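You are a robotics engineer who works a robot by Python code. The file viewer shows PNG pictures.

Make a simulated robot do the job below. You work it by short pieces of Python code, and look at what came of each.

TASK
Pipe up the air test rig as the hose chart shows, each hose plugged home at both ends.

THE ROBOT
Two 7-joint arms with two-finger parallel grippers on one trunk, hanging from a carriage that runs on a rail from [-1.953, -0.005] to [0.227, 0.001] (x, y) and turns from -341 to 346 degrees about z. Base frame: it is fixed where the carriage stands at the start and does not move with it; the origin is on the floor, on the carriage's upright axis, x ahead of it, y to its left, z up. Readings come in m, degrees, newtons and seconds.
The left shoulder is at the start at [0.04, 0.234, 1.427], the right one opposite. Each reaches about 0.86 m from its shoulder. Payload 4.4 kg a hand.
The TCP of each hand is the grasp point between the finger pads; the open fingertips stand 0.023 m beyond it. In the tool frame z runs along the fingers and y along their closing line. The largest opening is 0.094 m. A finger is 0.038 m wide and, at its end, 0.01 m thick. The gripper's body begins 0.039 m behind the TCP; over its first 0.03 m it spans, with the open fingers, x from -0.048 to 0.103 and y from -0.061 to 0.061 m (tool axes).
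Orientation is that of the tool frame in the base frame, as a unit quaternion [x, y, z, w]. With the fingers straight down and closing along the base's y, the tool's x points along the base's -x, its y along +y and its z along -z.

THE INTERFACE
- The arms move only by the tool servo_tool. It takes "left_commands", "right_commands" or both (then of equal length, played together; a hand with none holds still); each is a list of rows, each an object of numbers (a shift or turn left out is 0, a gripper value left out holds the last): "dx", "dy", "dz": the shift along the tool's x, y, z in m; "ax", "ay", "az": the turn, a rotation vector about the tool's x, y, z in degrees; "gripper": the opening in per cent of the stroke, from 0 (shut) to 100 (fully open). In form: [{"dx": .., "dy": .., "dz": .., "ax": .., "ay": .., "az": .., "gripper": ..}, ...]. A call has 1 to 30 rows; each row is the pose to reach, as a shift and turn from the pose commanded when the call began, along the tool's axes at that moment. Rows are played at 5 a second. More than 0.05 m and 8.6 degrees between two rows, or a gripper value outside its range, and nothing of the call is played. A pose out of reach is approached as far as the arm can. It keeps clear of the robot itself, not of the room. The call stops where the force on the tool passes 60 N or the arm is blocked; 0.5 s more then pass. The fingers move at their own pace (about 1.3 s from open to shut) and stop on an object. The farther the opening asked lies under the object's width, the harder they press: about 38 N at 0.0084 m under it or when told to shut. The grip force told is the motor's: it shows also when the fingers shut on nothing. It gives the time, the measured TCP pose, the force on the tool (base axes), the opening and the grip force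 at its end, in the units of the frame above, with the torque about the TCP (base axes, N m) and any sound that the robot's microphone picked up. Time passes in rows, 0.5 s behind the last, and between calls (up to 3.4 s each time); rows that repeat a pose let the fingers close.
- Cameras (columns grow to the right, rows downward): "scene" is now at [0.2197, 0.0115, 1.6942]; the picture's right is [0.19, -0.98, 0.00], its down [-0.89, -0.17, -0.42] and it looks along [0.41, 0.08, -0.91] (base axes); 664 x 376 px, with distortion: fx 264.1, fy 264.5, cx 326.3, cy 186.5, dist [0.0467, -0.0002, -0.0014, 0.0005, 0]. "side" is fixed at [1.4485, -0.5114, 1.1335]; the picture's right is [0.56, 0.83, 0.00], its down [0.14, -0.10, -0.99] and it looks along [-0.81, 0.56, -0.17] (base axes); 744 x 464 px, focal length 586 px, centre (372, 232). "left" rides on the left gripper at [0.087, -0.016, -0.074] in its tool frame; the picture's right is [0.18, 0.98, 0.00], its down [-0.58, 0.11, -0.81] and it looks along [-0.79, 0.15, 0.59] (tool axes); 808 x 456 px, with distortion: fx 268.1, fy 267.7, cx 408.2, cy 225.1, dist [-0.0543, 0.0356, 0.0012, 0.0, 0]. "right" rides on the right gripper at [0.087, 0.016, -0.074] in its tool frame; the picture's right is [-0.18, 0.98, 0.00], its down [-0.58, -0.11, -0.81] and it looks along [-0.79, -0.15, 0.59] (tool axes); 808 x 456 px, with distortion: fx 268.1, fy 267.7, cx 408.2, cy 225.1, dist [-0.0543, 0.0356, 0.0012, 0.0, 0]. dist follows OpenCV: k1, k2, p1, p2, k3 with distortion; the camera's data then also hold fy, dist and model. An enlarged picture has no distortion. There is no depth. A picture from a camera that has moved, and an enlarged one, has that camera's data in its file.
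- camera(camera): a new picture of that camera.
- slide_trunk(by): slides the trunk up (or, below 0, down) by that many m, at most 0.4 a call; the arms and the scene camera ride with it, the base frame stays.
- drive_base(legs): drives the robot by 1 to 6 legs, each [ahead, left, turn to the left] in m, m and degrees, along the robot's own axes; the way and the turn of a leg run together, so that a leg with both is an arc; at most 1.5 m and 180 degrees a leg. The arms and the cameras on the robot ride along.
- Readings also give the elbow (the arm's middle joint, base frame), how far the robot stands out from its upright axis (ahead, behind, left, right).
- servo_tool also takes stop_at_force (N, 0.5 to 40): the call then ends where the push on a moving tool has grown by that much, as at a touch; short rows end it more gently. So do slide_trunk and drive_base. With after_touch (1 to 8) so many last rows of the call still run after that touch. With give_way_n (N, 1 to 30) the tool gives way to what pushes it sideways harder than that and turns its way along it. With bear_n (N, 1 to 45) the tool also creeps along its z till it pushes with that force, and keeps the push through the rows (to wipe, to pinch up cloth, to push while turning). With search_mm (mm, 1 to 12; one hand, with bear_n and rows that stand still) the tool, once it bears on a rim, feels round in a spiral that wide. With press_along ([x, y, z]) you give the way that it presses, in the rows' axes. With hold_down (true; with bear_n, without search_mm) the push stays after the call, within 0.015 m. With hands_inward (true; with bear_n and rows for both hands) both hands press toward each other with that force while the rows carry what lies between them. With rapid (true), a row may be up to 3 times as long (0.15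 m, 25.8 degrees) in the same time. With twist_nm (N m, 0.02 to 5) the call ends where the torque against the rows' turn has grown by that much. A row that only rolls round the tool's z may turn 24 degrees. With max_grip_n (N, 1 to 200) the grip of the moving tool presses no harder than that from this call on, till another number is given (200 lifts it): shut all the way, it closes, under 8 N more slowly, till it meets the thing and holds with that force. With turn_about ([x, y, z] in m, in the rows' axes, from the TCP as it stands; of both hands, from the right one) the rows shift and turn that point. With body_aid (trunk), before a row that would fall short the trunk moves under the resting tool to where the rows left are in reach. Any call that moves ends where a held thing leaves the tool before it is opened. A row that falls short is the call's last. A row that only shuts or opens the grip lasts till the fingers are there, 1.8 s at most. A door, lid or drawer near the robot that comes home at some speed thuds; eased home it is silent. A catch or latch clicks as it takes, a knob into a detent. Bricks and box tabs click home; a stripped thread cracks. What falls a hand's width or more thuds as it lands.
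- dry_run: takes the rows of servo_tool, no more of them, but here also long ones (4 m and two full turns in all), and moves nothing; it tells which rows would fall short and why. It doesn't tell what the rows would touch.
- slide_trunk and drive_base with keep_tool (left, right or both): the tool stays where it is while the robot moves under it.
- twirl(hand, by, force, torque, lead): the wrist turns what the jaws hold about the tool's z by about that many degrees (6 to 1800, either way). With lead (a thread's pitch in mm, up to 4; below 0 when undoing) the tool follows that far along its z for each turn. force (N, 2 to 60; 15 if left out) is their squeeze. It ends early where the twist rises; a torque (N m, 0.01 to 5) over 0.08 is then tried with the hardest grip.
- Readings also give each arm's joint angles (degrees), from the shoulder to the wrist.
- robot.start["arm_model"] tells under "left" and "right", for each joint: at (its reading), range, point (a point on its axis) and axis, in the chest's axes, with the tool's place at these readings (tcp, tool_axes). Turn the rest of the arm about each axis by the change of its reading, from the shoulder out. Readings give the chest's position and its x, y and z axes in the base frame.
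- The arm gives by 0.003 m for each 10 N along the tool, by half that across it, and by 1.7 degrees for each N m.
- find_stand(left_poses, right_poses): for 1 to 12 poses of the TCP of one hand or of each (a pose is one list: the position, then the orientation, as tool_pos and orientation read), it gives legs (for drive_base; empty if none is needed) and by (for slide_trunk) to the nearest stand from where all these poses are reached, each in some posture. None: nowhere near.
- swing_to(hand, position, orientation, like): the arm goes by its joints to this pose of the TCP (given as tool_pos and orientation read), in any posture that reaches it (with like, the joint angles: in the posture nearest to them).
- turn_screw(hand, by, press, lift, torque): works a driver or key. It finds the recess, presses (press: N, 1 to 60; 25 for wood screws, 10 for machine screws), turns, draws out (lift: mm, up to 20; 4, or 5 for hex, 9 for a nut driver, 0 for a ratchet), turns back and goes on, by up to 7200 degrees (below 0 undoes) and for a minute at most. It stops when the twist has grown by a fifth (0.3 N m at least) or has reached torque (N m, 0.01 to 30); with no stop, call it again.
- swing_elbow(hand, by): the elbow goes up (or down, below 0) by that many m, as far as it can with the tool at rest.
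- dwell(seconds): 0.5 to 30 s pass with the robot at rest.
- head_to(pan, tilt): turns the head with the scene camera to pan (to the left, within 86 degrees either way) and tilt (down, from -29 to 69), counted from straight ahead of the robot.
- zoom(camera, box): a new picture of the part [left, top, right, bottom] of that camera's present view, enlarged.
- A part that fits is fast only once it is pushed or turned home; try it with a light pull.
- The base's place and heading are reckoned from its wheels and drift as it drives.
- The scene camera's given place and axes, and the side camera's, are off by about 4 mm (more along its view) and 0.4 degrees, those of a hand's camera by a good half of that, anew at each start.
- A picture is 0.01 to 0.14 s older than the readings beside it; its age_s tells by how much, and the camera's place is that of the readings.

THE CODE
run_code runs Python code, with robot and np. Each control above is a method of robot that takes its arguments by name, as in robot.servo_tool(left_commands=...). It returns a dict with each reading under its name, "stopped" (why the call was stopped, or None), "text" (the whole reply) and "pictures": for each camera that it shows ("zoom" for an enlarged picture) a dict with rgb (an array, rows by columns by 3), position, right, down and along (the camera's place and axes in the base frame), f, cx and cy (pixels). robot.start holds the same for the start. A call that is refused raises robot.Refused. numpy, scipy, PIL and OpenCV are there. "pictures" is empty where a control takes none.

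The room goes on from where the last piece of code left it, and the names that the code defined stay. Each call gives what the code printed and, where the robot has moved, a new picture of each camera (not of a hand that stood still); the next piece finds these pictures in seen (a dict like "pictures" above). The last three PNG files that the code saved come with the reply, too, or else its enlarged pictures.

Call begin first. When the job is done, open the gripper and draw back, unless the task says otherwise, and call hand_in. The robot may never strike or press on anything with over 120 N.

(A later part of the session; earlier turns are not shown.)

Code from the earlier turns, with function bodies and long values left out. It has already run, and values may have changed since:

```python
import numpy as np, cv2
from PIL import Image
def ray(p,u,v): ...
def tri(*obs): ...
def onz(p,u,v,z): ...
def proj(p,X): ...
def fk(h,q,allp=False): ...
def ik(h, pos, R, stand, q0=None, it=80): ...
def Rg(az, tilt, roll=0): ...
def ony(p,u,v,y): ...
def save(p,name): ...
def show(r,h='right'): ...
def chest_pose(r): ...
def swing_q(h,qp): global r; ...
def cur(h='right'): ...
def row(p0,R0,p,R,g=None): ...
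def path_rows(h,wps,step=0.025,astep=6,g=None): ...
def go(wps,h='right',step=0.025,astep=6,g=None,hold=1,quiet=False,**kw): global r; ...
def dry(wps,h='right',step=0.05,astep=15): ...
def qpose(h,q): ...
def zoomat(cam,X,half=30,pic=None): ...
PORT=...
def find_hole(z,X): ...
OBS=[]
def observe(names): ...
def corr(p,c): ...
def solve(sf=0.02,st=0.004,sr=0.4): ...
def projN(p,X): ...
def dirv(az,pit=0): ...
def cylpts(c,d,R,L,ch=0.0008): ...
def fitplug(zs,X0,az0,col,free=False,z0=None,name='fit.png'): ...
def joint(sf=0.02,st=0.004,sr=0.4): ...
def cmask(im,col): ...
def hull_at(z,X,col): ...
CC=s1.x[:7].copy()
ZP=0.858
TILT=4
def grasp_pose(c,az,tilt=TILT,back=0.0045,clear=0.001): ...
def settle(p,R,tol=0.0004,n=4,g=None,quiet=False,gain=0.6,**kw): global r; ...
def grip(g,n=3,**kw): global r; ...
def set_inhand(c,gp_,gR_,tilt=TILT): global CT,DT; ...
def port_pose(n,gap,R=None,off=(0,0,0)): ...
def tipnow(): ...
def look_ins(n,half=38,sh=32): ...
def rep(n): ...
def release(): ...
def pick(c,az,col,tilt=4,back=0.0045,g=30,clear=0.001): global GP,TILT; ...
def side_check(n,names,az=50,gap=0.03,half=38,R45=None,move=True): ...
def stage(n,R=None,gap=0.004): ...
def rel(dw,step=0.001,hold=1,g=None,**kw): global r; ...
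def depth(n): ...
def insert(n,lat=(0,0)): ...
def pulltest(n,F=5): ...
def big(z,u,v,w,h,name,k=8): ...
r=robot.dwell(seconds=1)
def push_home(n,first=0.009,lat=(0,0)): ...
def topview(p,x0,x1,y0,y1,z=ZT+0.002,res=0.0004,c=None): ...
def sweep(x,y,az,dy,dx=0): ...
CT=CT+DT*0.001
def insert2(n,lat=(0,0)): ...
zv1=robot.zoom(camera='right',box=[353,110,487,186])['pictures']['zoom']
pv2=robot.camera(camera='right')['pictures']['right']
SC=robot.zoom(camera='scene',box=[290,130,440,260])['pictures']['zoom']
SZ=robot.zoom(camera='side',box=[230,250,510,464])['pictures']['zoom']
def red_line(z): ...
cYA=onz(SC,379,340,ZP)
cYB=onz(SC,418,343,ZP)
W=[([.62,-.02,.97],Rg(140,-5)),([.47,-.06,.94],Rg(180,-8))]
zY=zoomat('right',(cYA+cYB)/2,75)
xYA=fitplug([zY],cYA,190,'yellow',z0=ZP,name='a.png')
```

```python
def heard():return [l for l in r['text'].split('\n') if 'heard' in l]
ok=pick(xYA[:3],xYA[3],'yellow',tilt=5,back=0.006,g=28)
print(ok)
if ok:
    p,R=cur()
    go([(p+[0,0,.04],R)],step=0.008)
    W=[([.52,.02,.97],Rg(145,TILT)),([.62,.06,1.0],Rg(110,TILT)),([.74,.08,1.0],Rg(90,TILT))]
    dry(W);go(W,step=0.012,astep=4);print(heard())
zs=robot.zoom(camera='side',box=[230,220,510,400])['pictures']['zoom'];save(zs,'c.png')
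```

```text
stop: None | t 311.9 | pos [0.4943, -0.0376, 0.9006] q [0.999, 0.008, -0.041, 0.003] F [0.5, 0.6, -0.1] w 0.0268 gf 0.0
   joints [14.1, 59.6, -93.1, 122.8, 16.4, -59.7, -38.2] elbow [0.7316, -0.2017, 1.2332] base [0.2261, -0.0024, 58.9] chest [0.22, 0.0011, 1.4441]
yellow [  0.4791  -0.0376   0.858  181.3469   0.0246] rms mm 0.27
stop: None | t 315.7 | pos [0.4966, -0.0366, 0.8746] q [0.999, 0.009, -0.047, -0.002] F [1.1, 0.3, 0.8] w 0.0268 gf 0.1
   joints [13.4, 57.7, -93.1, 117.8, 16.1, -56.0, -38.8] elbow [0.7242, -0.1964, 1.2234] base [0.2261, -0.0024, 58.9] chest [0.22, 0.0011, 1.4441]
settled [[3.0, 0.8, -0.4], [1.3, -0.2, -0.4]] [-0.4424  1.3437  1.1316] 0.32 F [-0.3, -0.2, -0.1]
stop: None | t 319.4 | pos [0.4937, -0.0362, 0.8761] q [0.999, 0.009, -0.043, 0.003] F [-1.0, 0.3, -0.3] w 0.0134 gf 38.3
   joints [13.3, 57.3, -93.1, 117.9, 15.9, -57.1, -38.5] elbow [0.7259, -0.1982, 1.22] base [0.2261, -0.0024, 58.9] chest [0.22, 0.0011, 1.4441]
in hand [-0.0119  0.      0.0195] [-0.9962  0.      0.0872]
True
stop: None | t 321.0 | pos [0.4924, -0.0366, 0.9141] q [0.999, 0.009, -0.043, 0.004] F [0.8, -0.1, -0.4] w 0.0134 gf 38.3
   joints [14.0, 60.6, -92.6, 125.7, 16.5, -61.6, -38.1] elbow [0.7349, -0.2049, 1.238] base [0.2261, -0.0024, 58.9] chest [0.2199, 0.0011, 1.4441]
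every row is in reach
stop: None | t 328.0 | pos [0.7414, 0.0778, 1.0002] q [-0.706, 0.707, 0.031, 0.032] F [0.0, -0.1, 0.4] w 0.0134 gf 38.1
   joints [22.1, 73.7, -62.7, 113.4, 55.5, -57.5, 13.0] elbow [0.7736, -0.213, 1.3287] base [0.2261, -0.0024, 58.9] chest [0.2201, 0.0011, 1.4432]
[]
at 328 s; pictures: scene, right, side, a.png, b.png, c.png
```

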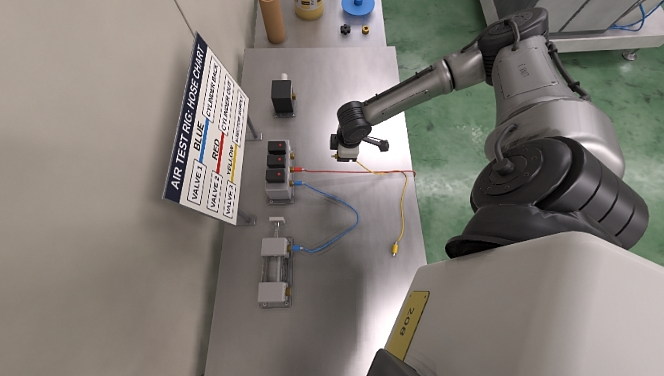

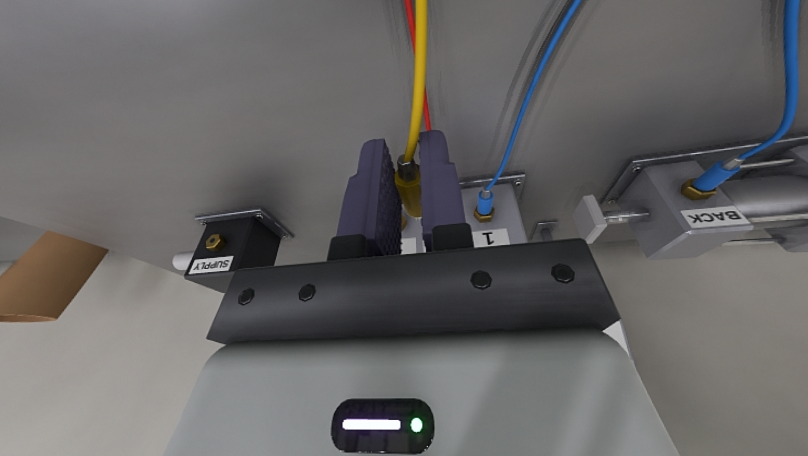

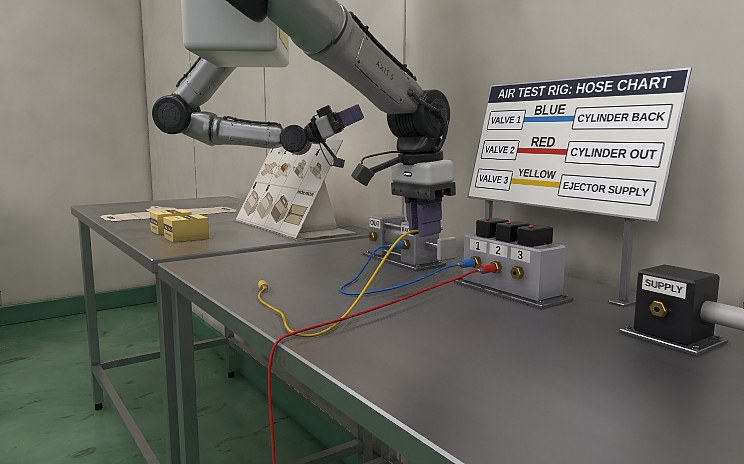

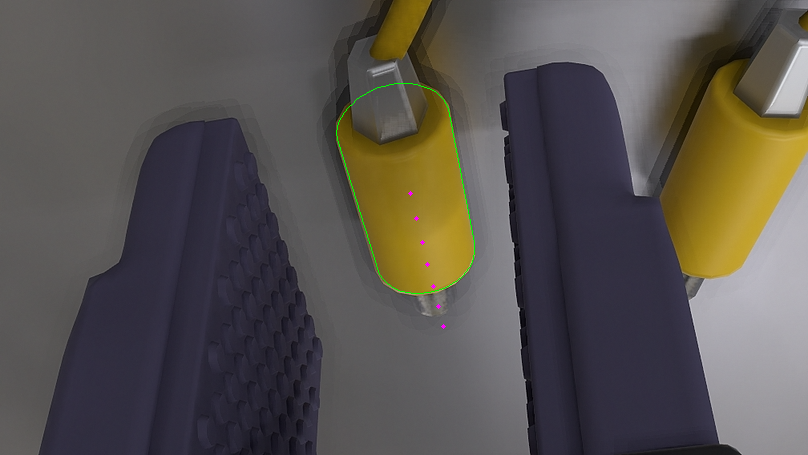

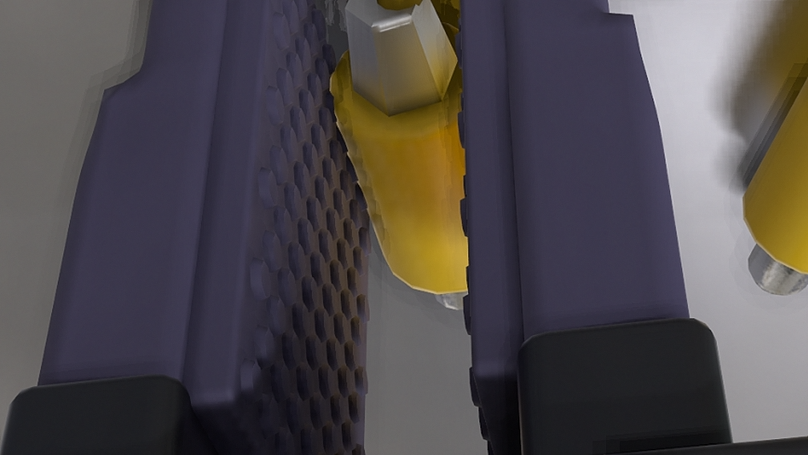

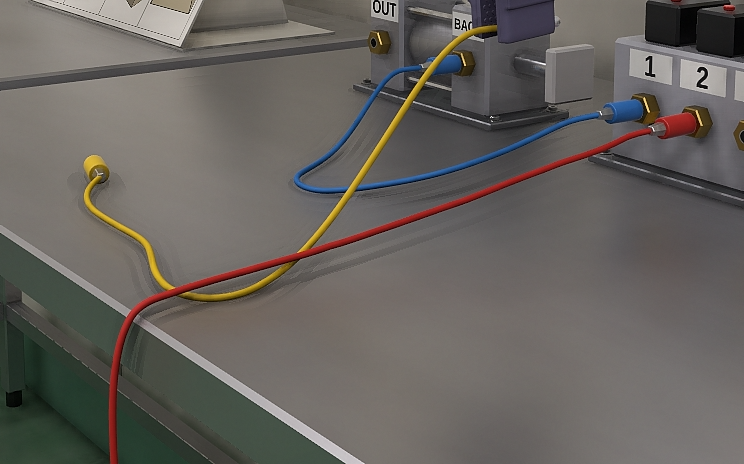

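```python
go([([.76,.12,1.03],Rg(90,TILT)),([.86,.13,1.01],Rg(90,TILT,-5))],step=0.012,astep=4);print(heard())
r=robot.slide_trunk(by=-0.10,keep_tool='right');show(r);show(r,'left')
RS=Rg(90,TILT,-13)
W=[([.95,.14,.96],RS),([.99,.155,.935],RS)]
dry(W);go(W,step=0.012,astep=4,hold=3);print(heard())
PORT['sup']=np.array([1.038,.2405,.9009])
observe(['sup'])
```

```text
stop: None | t 331.5 | pos [0.8581, 0.1311, 1.0088] q [0.708, -0.704, 0.0, -0.064] F [-0.8, -0.4, -0.2] w 0.0134 gf 37.8
   joints [32.4, 67.3, -60.6, 93.0, 62.4, -61.0, -4.4] elbow [0.7833, -0.1728, 1.3101] base [0.2261, -0.0024, 58.9] chest [0.2211, -0.0002, 1.4442]
[]
stop: None | t 333.6 | pos [0.8581, 0.1312, 1.0093] q [0.708, -0.704, 0.0, -0.064] F [0.1, -0.6, -0.4] w 0.0134 gf 37.5
   joints [38.1, 74.6, -57.1, 103.5, 68.4, -70.4, -2.9] elbow [0.7911, -0.1931, 1.258] base [0.2261, -0.0024, 58.9] chest [0.2225, 0.0012, 1.3463]
stop: None | t 333.6 | pos [0.1439, 0.3288, 1.0797] q [-0.231, 0.495, 0.398, 0.737] F [-1.1, 0.3, -0.3] w 0.0941 gf 0.0
   joints [-49.8, 10.3, -3.3, 133.7, 11.9, 30.9, -11.7] elbow [-0.1517, -0.0334, 1.0816] base [0.2261, -0.0024, 58.9] chest [0.2225, 0.0012, 1.3463]
every row is in reach
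stop: None | t 337.0 | pos [0.9909, 0.155, 0.9348] q [0.704, -0.7, 0.051, -0.109] F [0.2, 0.5, 0.0] w 0.0134 gf 38.0
   joints [42.0, 60.0, -57.4, 68.0, 62.5, -62.1, -23.4] elbow [0.7861, -0.1169, 1.1999] base [0.2261, -0.0024, 58.9] chest [0.2224, 0.0013, 1.3462]
[]
   sup None
at 337 s; pictures: scene, right, left, side, 390_zoom.png
```

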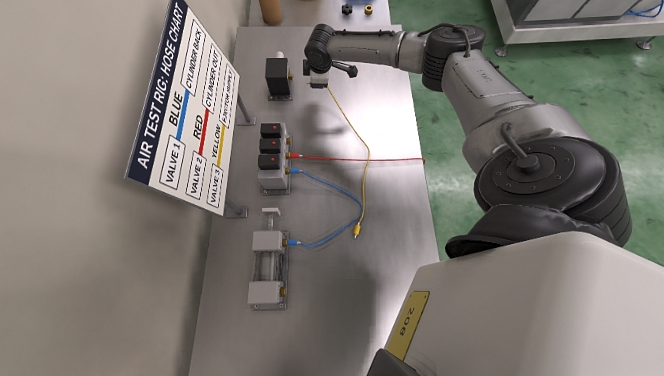

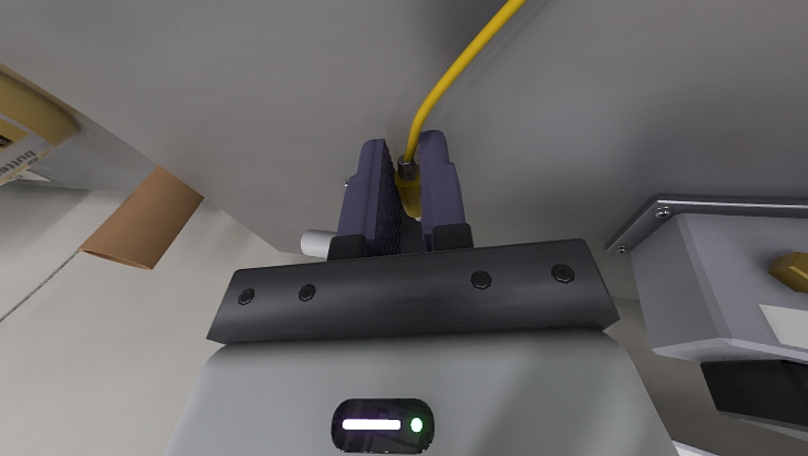

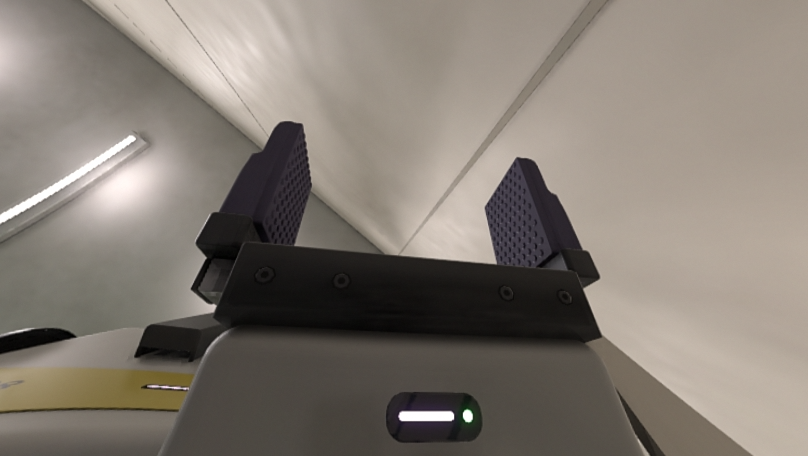

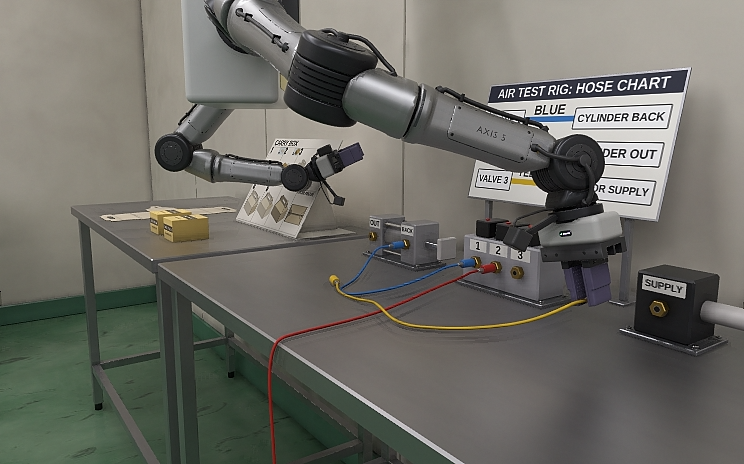

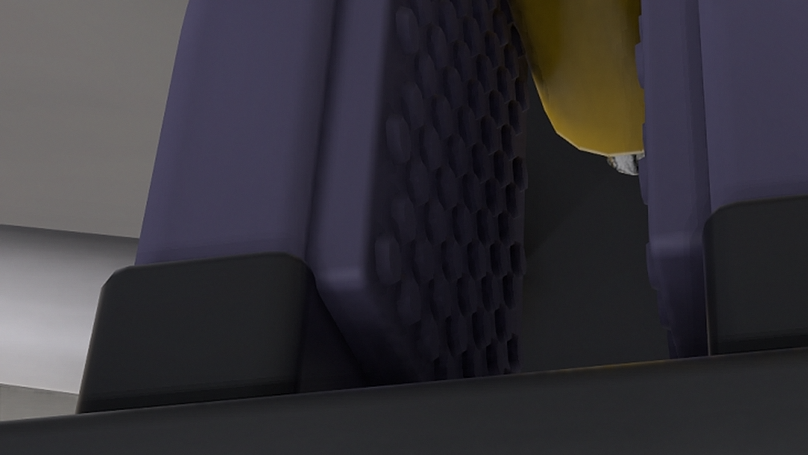

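```python
for p_,R_ in [([.955,.175,.935],RS),([1.0,.16,.965],Rg(110,TILT+5,-13))]:
    go([(p_,R_)],step=0.012,astep=4,hold=3)
    observe(['sup'])
so=[o for o in OBS if o[0]=='sup']
for o in so:print('at y',ony(corr(o[1],CC),*o[2],0.2405))
if len(so)>1:print(tri(*[(corr(o[1],CC),*o[2]) for o in so]))
zs=zoomat('side',PORT['sup'],40);zz=dict(zs);zz['cx']-=20;zz['cy']+=21
e=find_hole(zz,PORT['sup']);print(e,proj(zs,PORT['sup']),zs['f'])
save(zs,'a.png')
if e:print(ony(zs,e[0][0]+24*zs['f']/3577,e[0][1]-21*zs['f']/3577,0.2405))
```

```text
stop: None | t 338.5 | pos [0.9558, 0.1744, 0.9362] q [0.706, -0.698, 0.048, -0.113] F [0.3, 0.1, -0.3] w 0.0134 gf 38.0
   joints [40.8, 59.9, -57.8, 75.2, 59.2, -63.7, -16.3] elbow [0.784, -0.1184, 1.1996] base [0.2261, -0.0024, 58.9] chest [0.2225, 0.0013, 1.3462]
   sup (array([424.4, 213.3]), array([56.1, 76.1]), array([411. , 230.9]))
stop: None | t 340.4 | pos [0.9998, 0.1598, 0.9638] q [0.816, -0.56, -0.005, -0.143] F [-0.5, -0.4, -0.5] w 0.0134 gf 37.6
   joints [41.9, 62.8, -54.5, 67.9, 73.8, -58.0, -51.4] elbow [0.7938, -0.1362, 1.2161] base [0.2261, -0.0024, 58.9] chest [0.2225, 0.0012, 1.3462]
   sup None
at y [1.0373 0.2405 0.902 ]
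((359.2102966308594, 256.11883544921875), (38.387489318847656, 45.348026275634766), 137.13140869140625) [375.1507 233.6244] 3398.3
[1.0397 0.2405 0.9007]
at 340 s; pictures: scene, right, side, a.png
```

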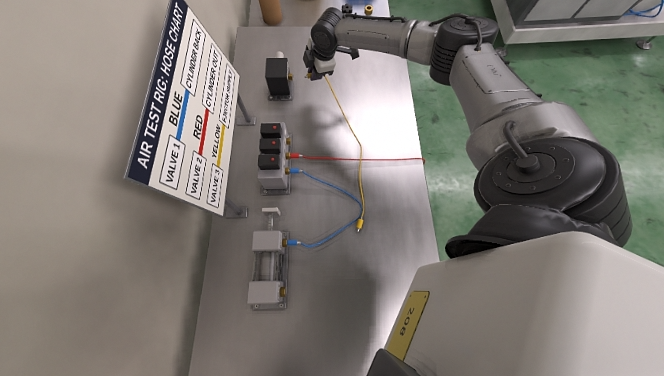

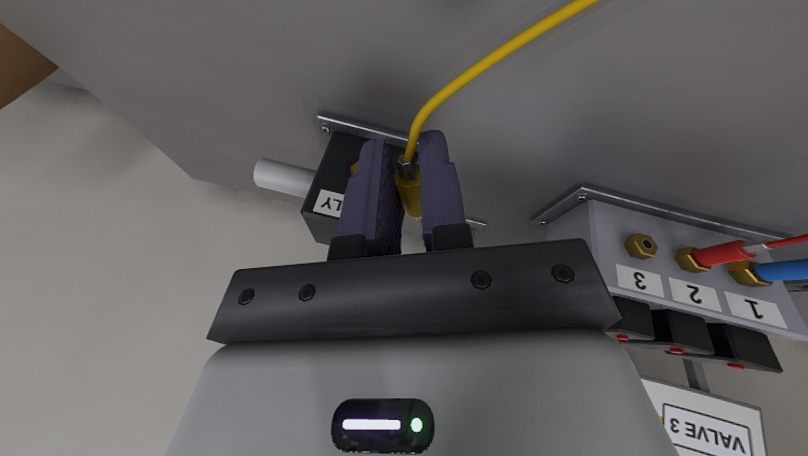

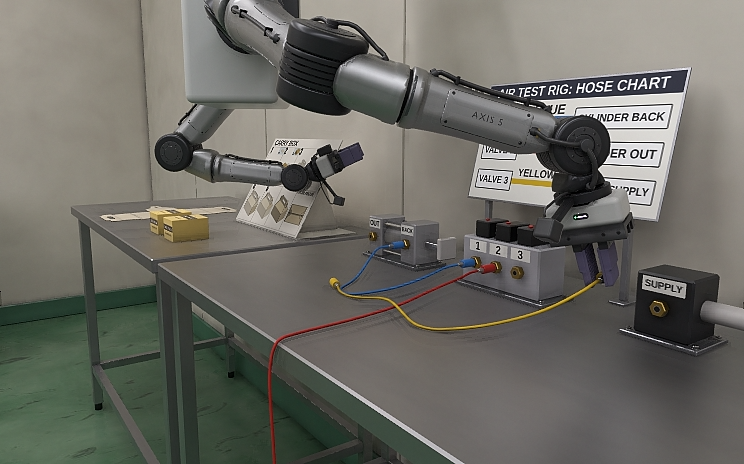

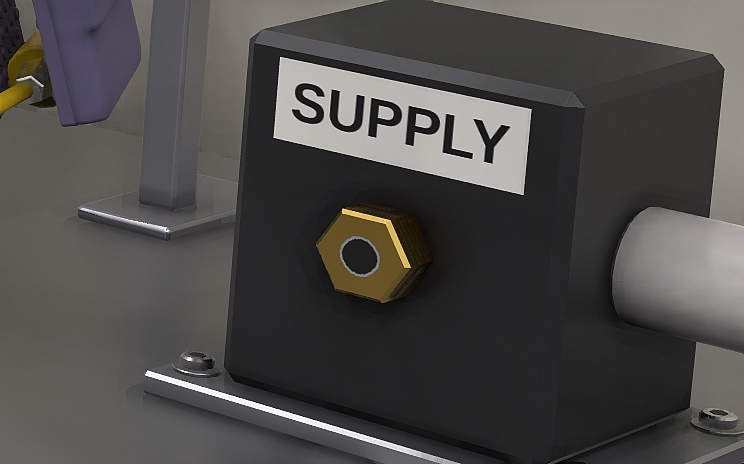

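```python
PORT['sup']=np.array([1.0382,.241,.9011]);CT[2]=0.0189
def look2(n):
    z,zs=look_ins(n,38,38)
    u=proj(zs,PORT[n])+np.array([-18.5,21.2])*zs['f']/3577
    big(zs,u[0],u[1],60,45,'c.png',7)
    return z,zs
pp,RR=port_pose('sup',0.035,RS)
go([(pp+[-.01,-.005,.01],RR),(pp,RR)],step=0.01,astep=4,hold=2)
stage('sup',RS,gap=0.004);z,zs=look2('sup');print(r['right_joint angles'])
```

```text
stop: None | t 342.6 | pos [1.0344, 0.1673, 0.9187] q [0.706, -0.698, 0.051, -0.108] F [-0.5, 0.3, -0.3] w 0.0134 gf 38.0
   joints [46.8, 51.8, -56.2, 48.9, 64.0, -60.3, -36.4] elbow [0.7794, -0.0657, 1.185] base [0.2261, -0.0024, 58.9] chest [0.2224, 0.0012, 1.3462]
stop: None | t 345.6 | pos [1.0337, 0.1987, 0.9195] q [0.705, -0.698, 0.048, -0.111] F [-0.2, -0.4, -0.7] w 0.0134 gf 38.1
   joints [49.8, 47.2, -56.3, 43.3, 62.8, -60.5, -37.6] elbow [0.7737, -0.0329, 1.1826] base [0.2261, -0.0024, 58.9] chest [0.2224, 0.0012, 1.3462]
settled [[-0.5, 0.3, 1.2], [-0.5, 0.2, 1.2]] [-2.3975 -0.0197 -0.8368] 0.16 F [-0.4, -0.6, -0.3]
sup tip-port mm [-2.4 -4.  -0.7]
[49.7, 47.1, -56.3, 43.1, 62.8, -60.4, -37.8]
at 347 s; pictures: scene, right, side, a.png, b.png, c.png
```

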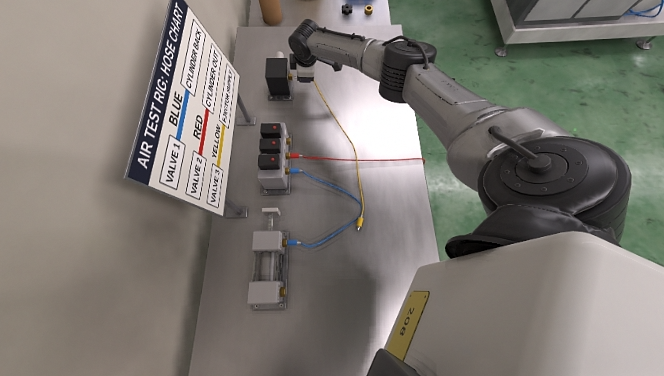

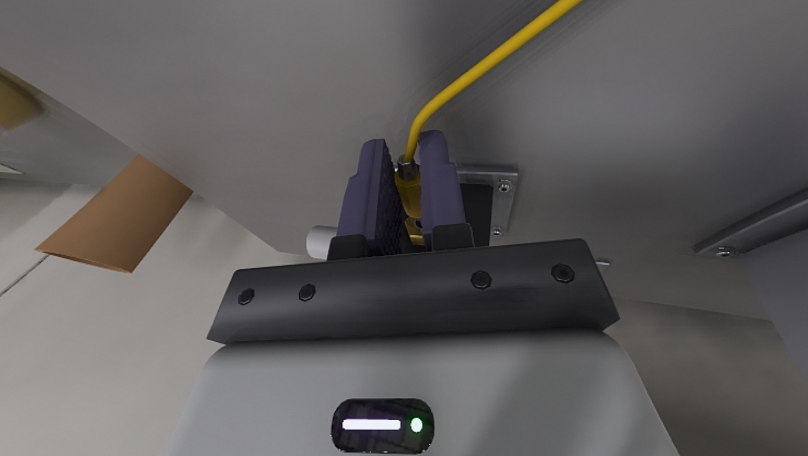

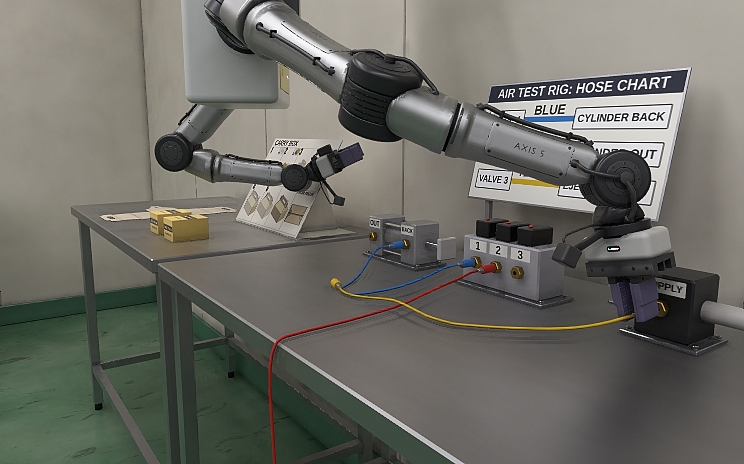

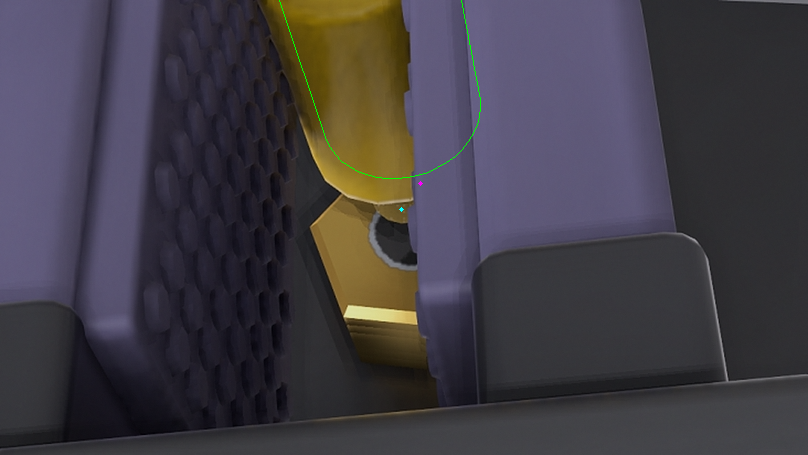

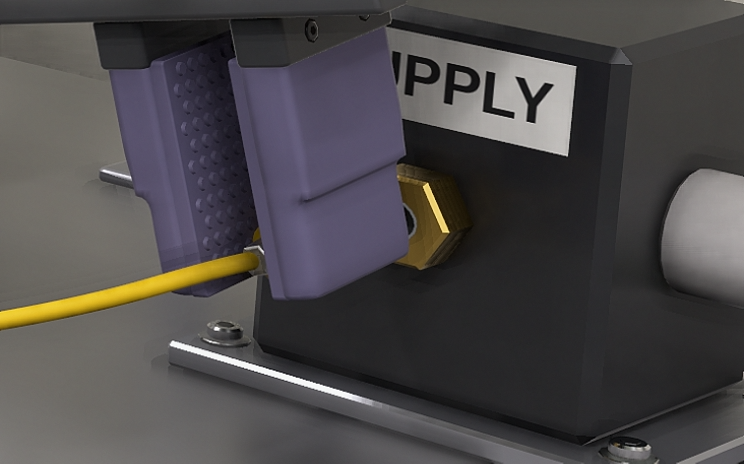

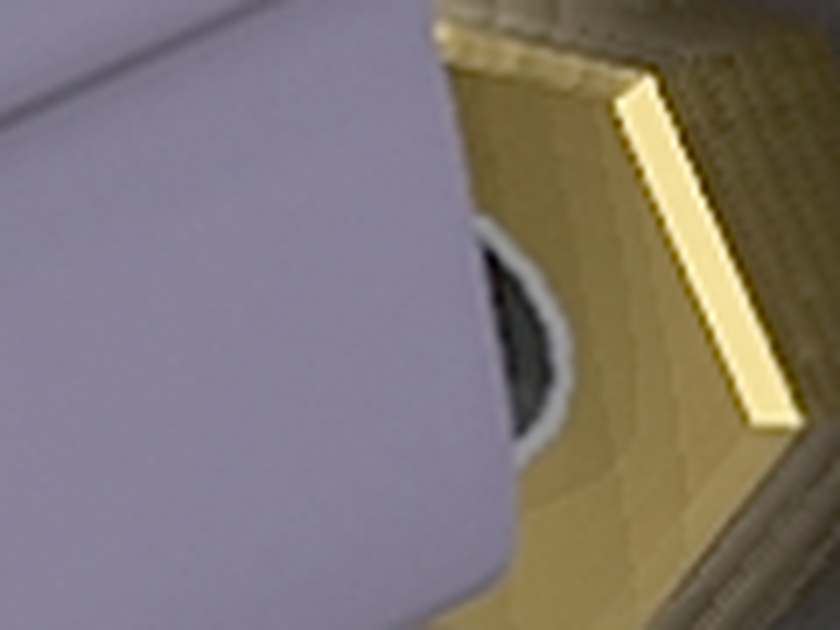

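```python
snap=insert2('sup');print('snap',snap)
if snap:print('held',pulltest('sup'))
z,zs=look2('sup')
```

```text
stop False F [0.66, -1.75, -2.03] M [-0.12, 0.02, -0.05] w 0.0134 [] sup tip-port mm [-0.6  3.8 -2.3]
  stop False F [-3.59, -10.81, 2.98] M [-0.07, 0.02, 0.07] w 0.0134 [] sup tip-port mm [-0.6  7.6 -0.5]
  stop False F [-3.21, -11.49, 0.98] M [-0.17, 0.05, 0.04] w 0.0134 [] sup tip-port mm [-0.7  7.9 -0.7]
  stop False F [-2.46, -14.18, 1.36] M [-0.18, 0.03, 0.02] w 0.0134 [] sup tip-port mm [-1.1  8.7 -2.3]
  stop False F [-4.18, -14.81, 1.73] M [-0.2, 0.02, 0.06] w 0.0134 [] sup tip-port mm [-1.   8.8 -2.3]
  stop False F [-3.49, -12.31, 0.82] M [-0.16, 0.06, 0.05] w 0.0134 ['heard: snap'] sup tip-port mm [-1.2 13.  -1.4]
snap True
  stop False F [-0.64, -5.27, -2.4] M [-0.2, 0.01, -0.02] w 0.0134 [] sup tip-port mm [-1.2 13.  -1.4]
  stop False F [2.73, 1.54, -3.78] M [-0.14, -0.02, -0.04] w 0.0134 [] sup tip-port mm [-1.1 13.1 -1.2]
  stop False F [2.01, 2.28, -1.71] M [-0.07, -0.02, -0.08] w 0.0134 [] sup tip-port mm [-1.2 13.  -1.2]
  stop False F [3.25, 5.56, -3.19] M [-0.06, -0.06, -0.09] w 0.0134 [] sup tip-port mm [-0.6 13.5 -1.6]
  stop False F [-0.72, 2.33, -0.38] M [0.06, 0.0, 0.02] w 0.0134 [] sup tip-port mm [-0.5 13.5 -1.6]
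held True
at 367 s; pictures: scene, right, side, a.png, b.png, c.png
```

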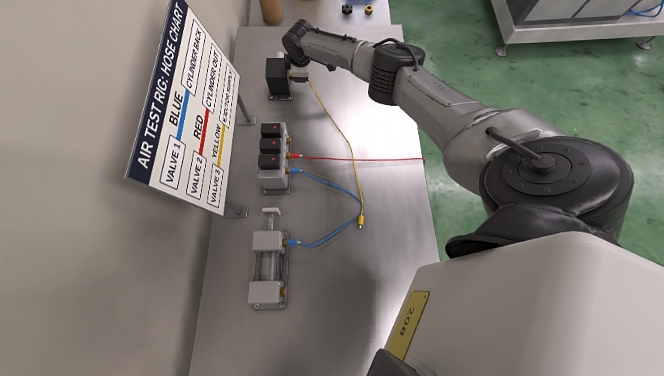

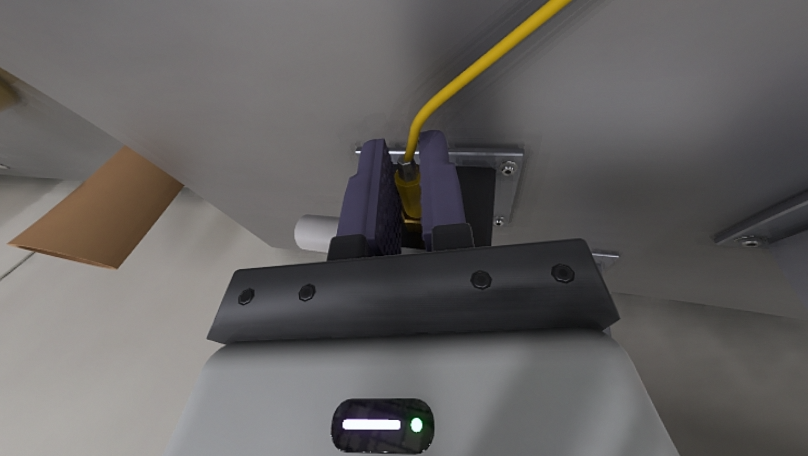

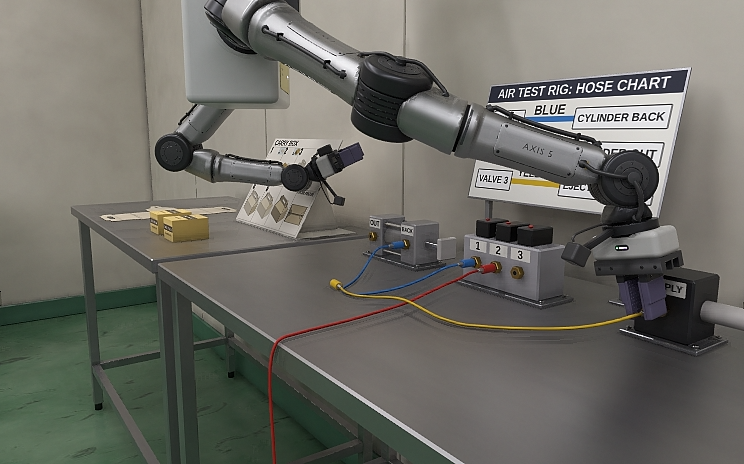

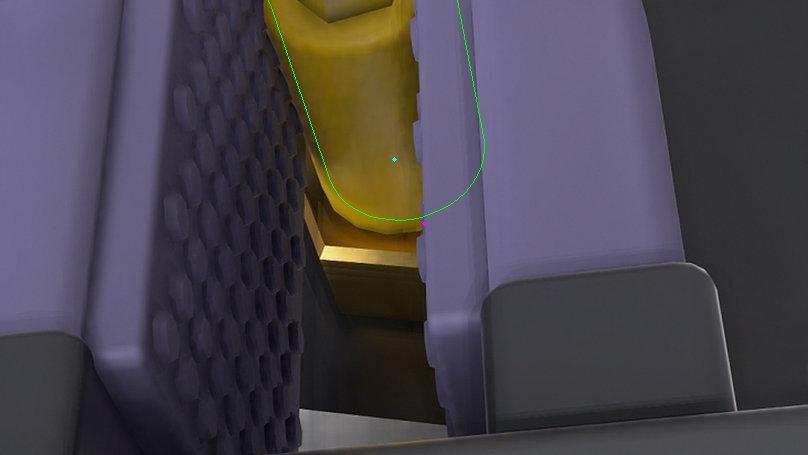

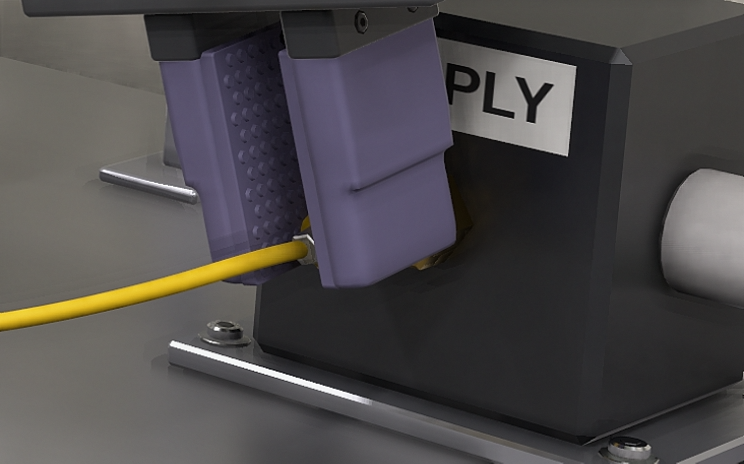

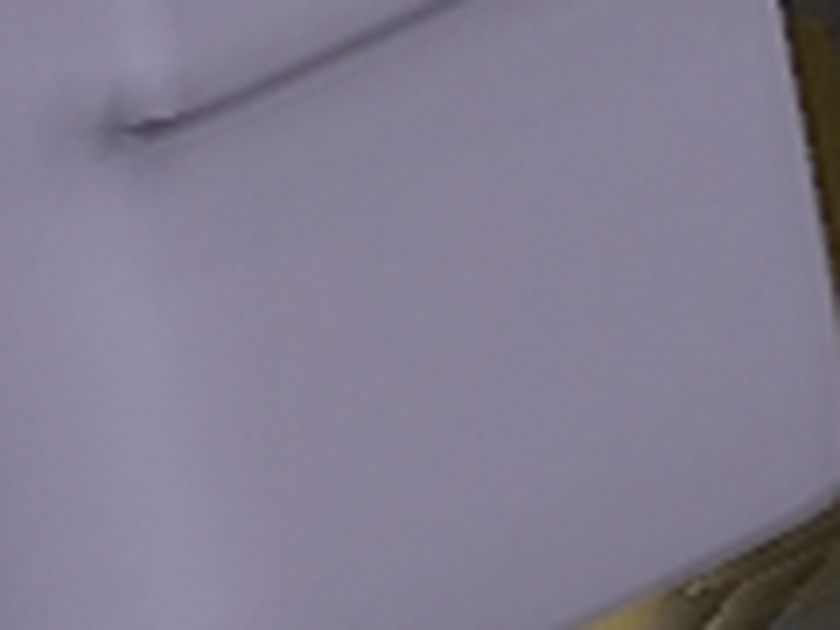

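```python
def release():
    grip(28,4)
    p,R=cur();up=-R[:,2];go([(p+[0,-.006,0]+up*.004,R),(p+[0,-.018,0]+up*.045,R)],step=0.008,hold=1)
release()
go([([.96,.13,1.0],Rg(95,TILT,-10)),([.85,.09,1.0],Rg(110,0))],step=0.02)
zs=zoomat('side',PORT['sup']+[0,-.01,0],40);save(zs,'c.png')
r=robot.slide_trunk(by=0.10,keep_tool='right');show(r)
sc=robot.camera(camera='scene')['pictures']['scene']
SC=robot.zoom(camera='scene',box=[290,130,440,260])['pictures']['zoom'];save(SC,'a.png')
m=cv2.morphologyEx(cmask(SC['rgb'],'yellow'),cv2.MORPH_OPEN,np.ones((7,7)));n,lab,st,cen=cv2.connectedComponentsWithStats(m)
for c_,s_ in zip(cen[1:],st[1:]):print(c_,s_,onz(SC,*c_,ZP))
```

```text
stop: None | t 368.5 | pos [1.0327, 0.2127, 0.917] q [0.705, -0.698, 0.051, -0.109] F [0.2, 0.3, 0.2] w 0.0266 gf 0.1
   joints [51.9, 43.8, -56.1, 38.0, 61.8, -60.6, -39.6] elbow [0.77, -0.0093, 1.182] base [0.2261, -0.0024, 58.9] chest [0.2216, 0.0006, 1.3461]
stop: None | t 370.3 | pos [1.0225, 0.191, 0.9611] q [0.705, -0.698, 0.051, -0.11] F [0.0, -0.6, 0.8] w 0.0266 gf 0.0
   joints [50.9, 54.3, -59.0, 56.7, 64.0, -65.6, -30.6] elbow [0.7897, -0.0699, 1.2041] base [0.2261, -0.0024, 58.9] chest [0.2208, 0.0027, 1.3433]
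stop: None | t 373.0 | pos [0.8499, 0.0908, 0.9992] q [0.818, -0.575, -0.002, 0.0] F [-0.5, -0.4, 0.5] w 0.0266 gf 0.0
   joints [36.9, 78.3, -59.0, 104.0, 75.1, -71.8, -25.7] elbow [0.7888, -0.2118, 1.269] base [0.2261, -0.0024, 58.9] chest [0.2208, 0.0029, 1.3433]
stop: None | t 375.1 | pos [0.85, 0.0919, 0.9987] q [0.818, -0.575, -0.002, 0.0] F [-0.5, -0.8, -0.6] w 0.0266 gf 0.0
   joints [32.7, 70.3, -64.5, 93.0, 69.8, -62.2, -27.6] elbow [0.7821, -0.1882, 1.322] base [0.2261, -0.0024, 58.9] chest [0.2209, 0.0006, 1.4427]
[310.2734 280.8352] [304 270  13  22 267] [0.5458 0.0315 0.858 ]
at 375 s; pictures: scene, right, left, side, c.png, a.png
```

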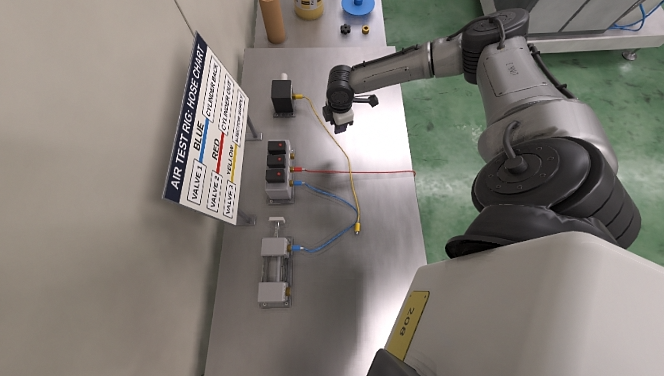

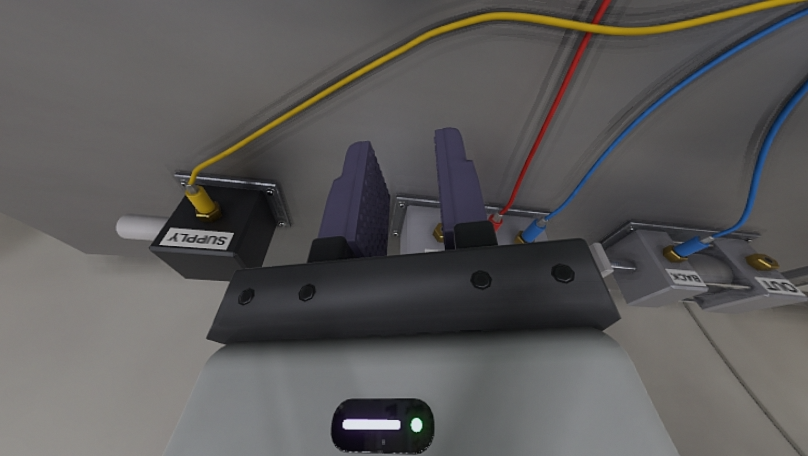

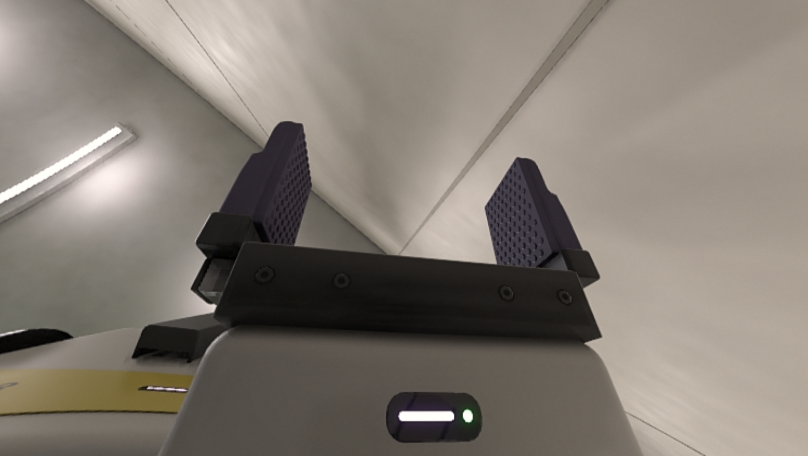

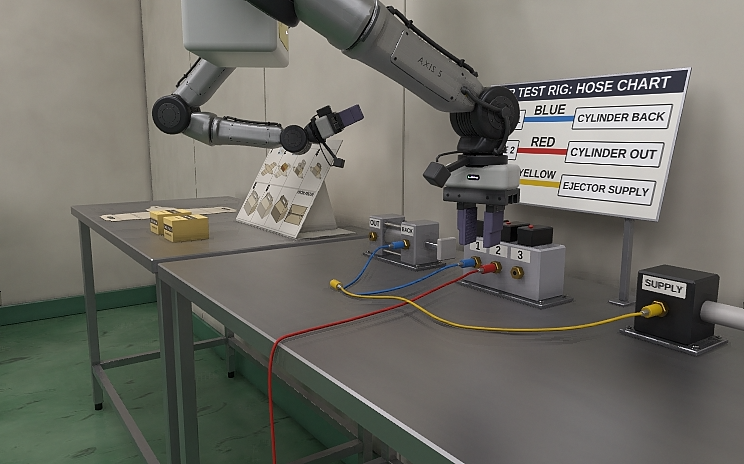

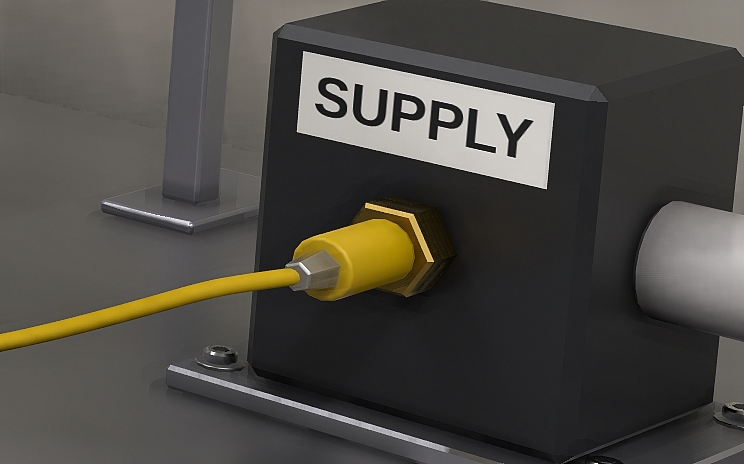

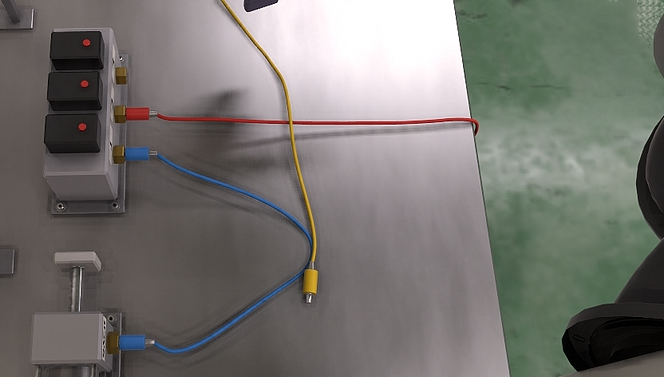

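```python
cYB=np.array([.547,.033,ZP])
W=[([.66,.05,.99],Rg(150,-5)),([.535,.035,.94],Rg(175,-8))]
dry(W);go(W,step=0.025,hold=3,g=30)
zY=zoomat('right',cYB+[.01,0,0],70)
xYB=fitplug([zY],cYB,178,'yellow',z0=ZP,name='a.png')
zs=zoomat('side',cYB+[.01,0,0],38);save(zs,'b.png')
Image.fromarray(topview(zY,.48,.66,-.03,0.11,res=0.00025)).save('c.png')
```

```text
every row is in reach
stop: None | t 378.5 | pos [0.5357, 0.0344, 0.9407] q [0.997, -0.043, 0.07, 0.004] F [-0.7, 0.2, -0.1] w 0.0287 gf 0.1
   joints [19.7, 56.3, -86.5, 126.9, 18.9, -79.3, -34.6] elbow [0.7344, -0.1713, 1.2245] base [0.2261, -0.0024, 58.9] chest [0.2195, 0.0009, 1.444]
yellow [  0.5475   0.0321   0.858  172.1779  -0.0375] rms mm 0.39
at 379 s; pictures: scene, right, side, a.png, b.png, c.png
```

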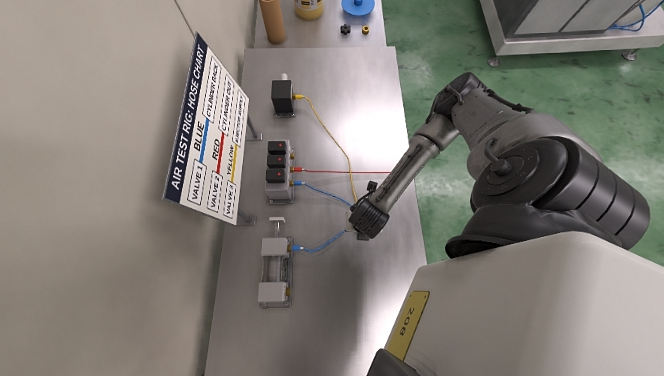

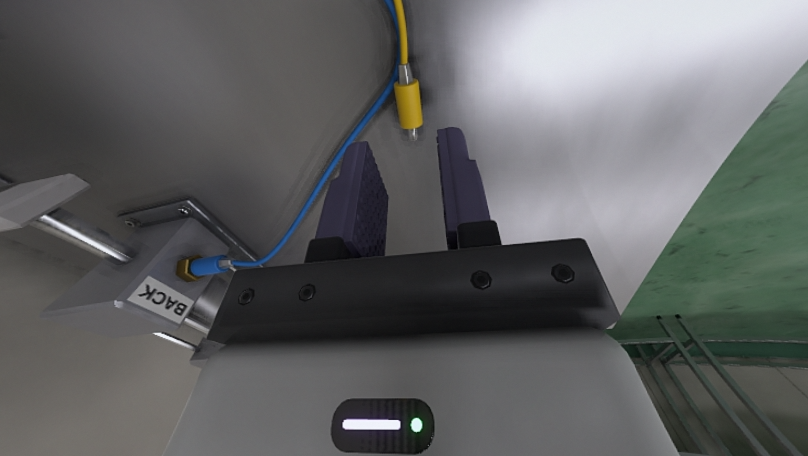

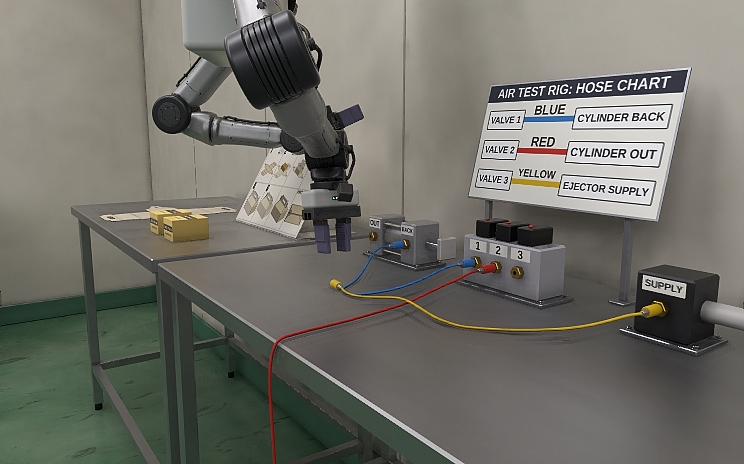

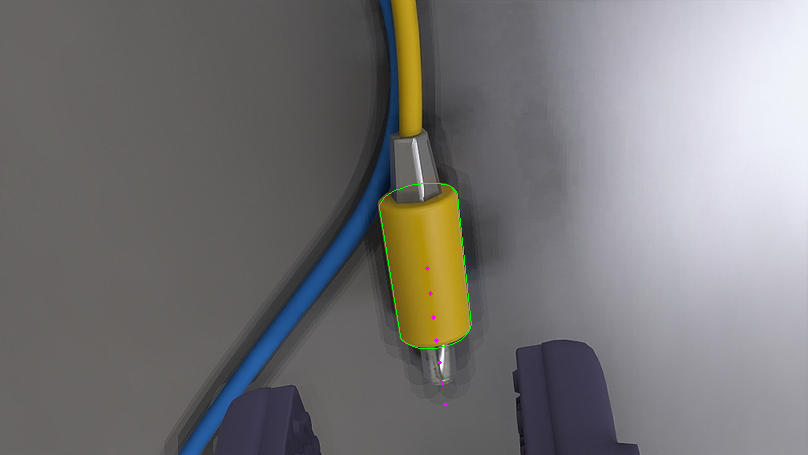

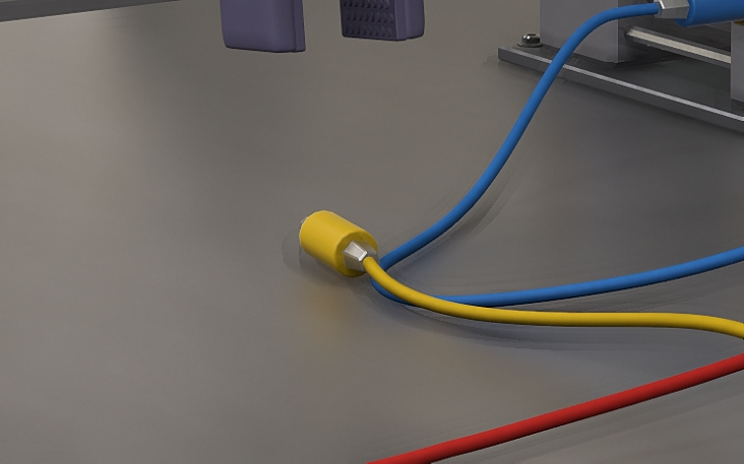

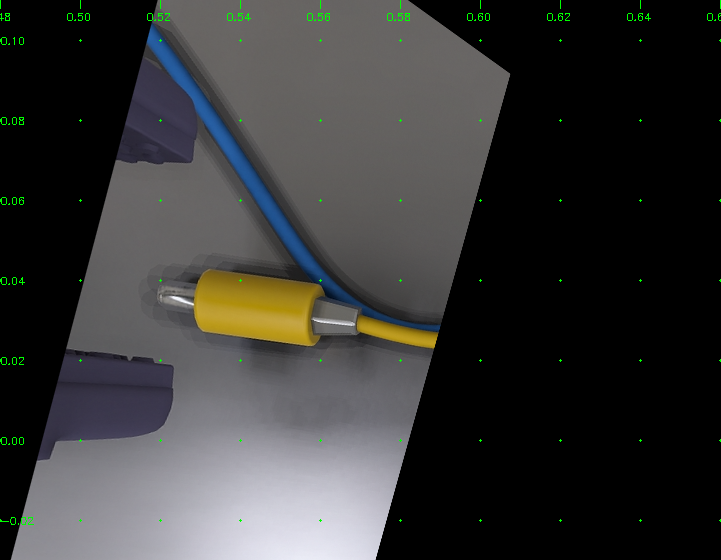

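```python
ok=pick(xYB[:3],xYB[3],'yellow',tilt=0,back=-0.026,g=24)
print(ok)
if ok:
    p,R=cur()
    go([(p+[0,0,.05],R)],step=0.008)
    W=[([.62,.06,.99],Rg(150,0)),([.74,.10,1.01],Rg(115,0)),([.85,.13,.98],Rg(90,0))]
    dry(W);go(W,step=0.012,astep=4);print(heard())
```

```text
stop: None | t 380.0 | pos [0.5277, 0.0351, 0.8956] q [0.998, -0.069, -0.001, -0.001] F [0.9, -0.3, 0.1] w 0.0226 gf 0.0
   joints [17.6, 54.8, -85.7, 118.4, 23.1, -66.2, -35.7] elbow [0.7258, -0.1714, 1.2128] base [0.2261, -0.0024, 58.9] chest [0.2195, 0.0008, 1.444]
yellow [  0.5467   0.0337   0.858  172.0818  -0.0848] rms mm 0.4
stop: None | t 382.2 | pos [0.5268, 0.0355, 0.8739] q [0.998, -0.069, -0.001, -0.001] F [-0.3, -0.1, -0.9] w 0.0226 gf 0.0
   joints [16.8, 52.9, -86.0, 114.3, 22.3, -63.9, -36.1] elbow [0.7198, -0.1693, 1.2059] base [0.2261, -0.0024, 58.9] chest [0.2196, 0.0008, 1.444]
settled [[-0.0, -0.3, 0.6]] [-0.012  -0.3081  0.6   ] 0.17 F [0.1, 0.0, -0.2]
stop: None | t 384.3 | pos [0.5269, 0.0354, 0.874] q [0.998, -0.069, -0.001, -0.001] F [-0.5, -0.1, -0.4] w 0.0133 gf 38.3
   joints [16.8, 52.9, -86.0, 114.3, 22.3, -63.9, -36.1] elbow [0.7198, -0.1693, 1.2059] base [0.2261, -0.0024, 58.9] chest [0.2196, 0.0008, 1.444]
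in hand [0.0204 0.     0.0163] [-1.  0.  0.]
True
stop: None | t 386.1 | pos [0.5267, 0.035, 0.9246] q [0.998, -0.069, -0.001, -0.001] F [-0.1, 0.4, 0.4] w 0.0133 gf 37.9
   joints [18.3, 56.7, -84.9, 123.7, 24.2, -69.6, -35.3] elbow [0.7336, -0.1745, 1.2257] base [0.2261, -0.0024, 58.9] chest [0.2196, 0.0008, 1.444]
every row is in reach
stop: None | t 393.2 | pos [0.8513, 0.132, 0.9789] q [-0.705, 0.709, -0.002, 0.001] F [-1.0, 1.1, -0.1] w 0.0133 gf 37.6
   joints [33.1, 62.6, -61.5, 86.3, 66.5, -65.3, -8.5] elbow [0.7772, -0.1506, 1.2895] base [0.2261, -0.0024, 58.9] chest [0.2202, 0.0012, 1.4456]
[]
at 393 s; pictures: scene, right, side, a.png, b.png
```

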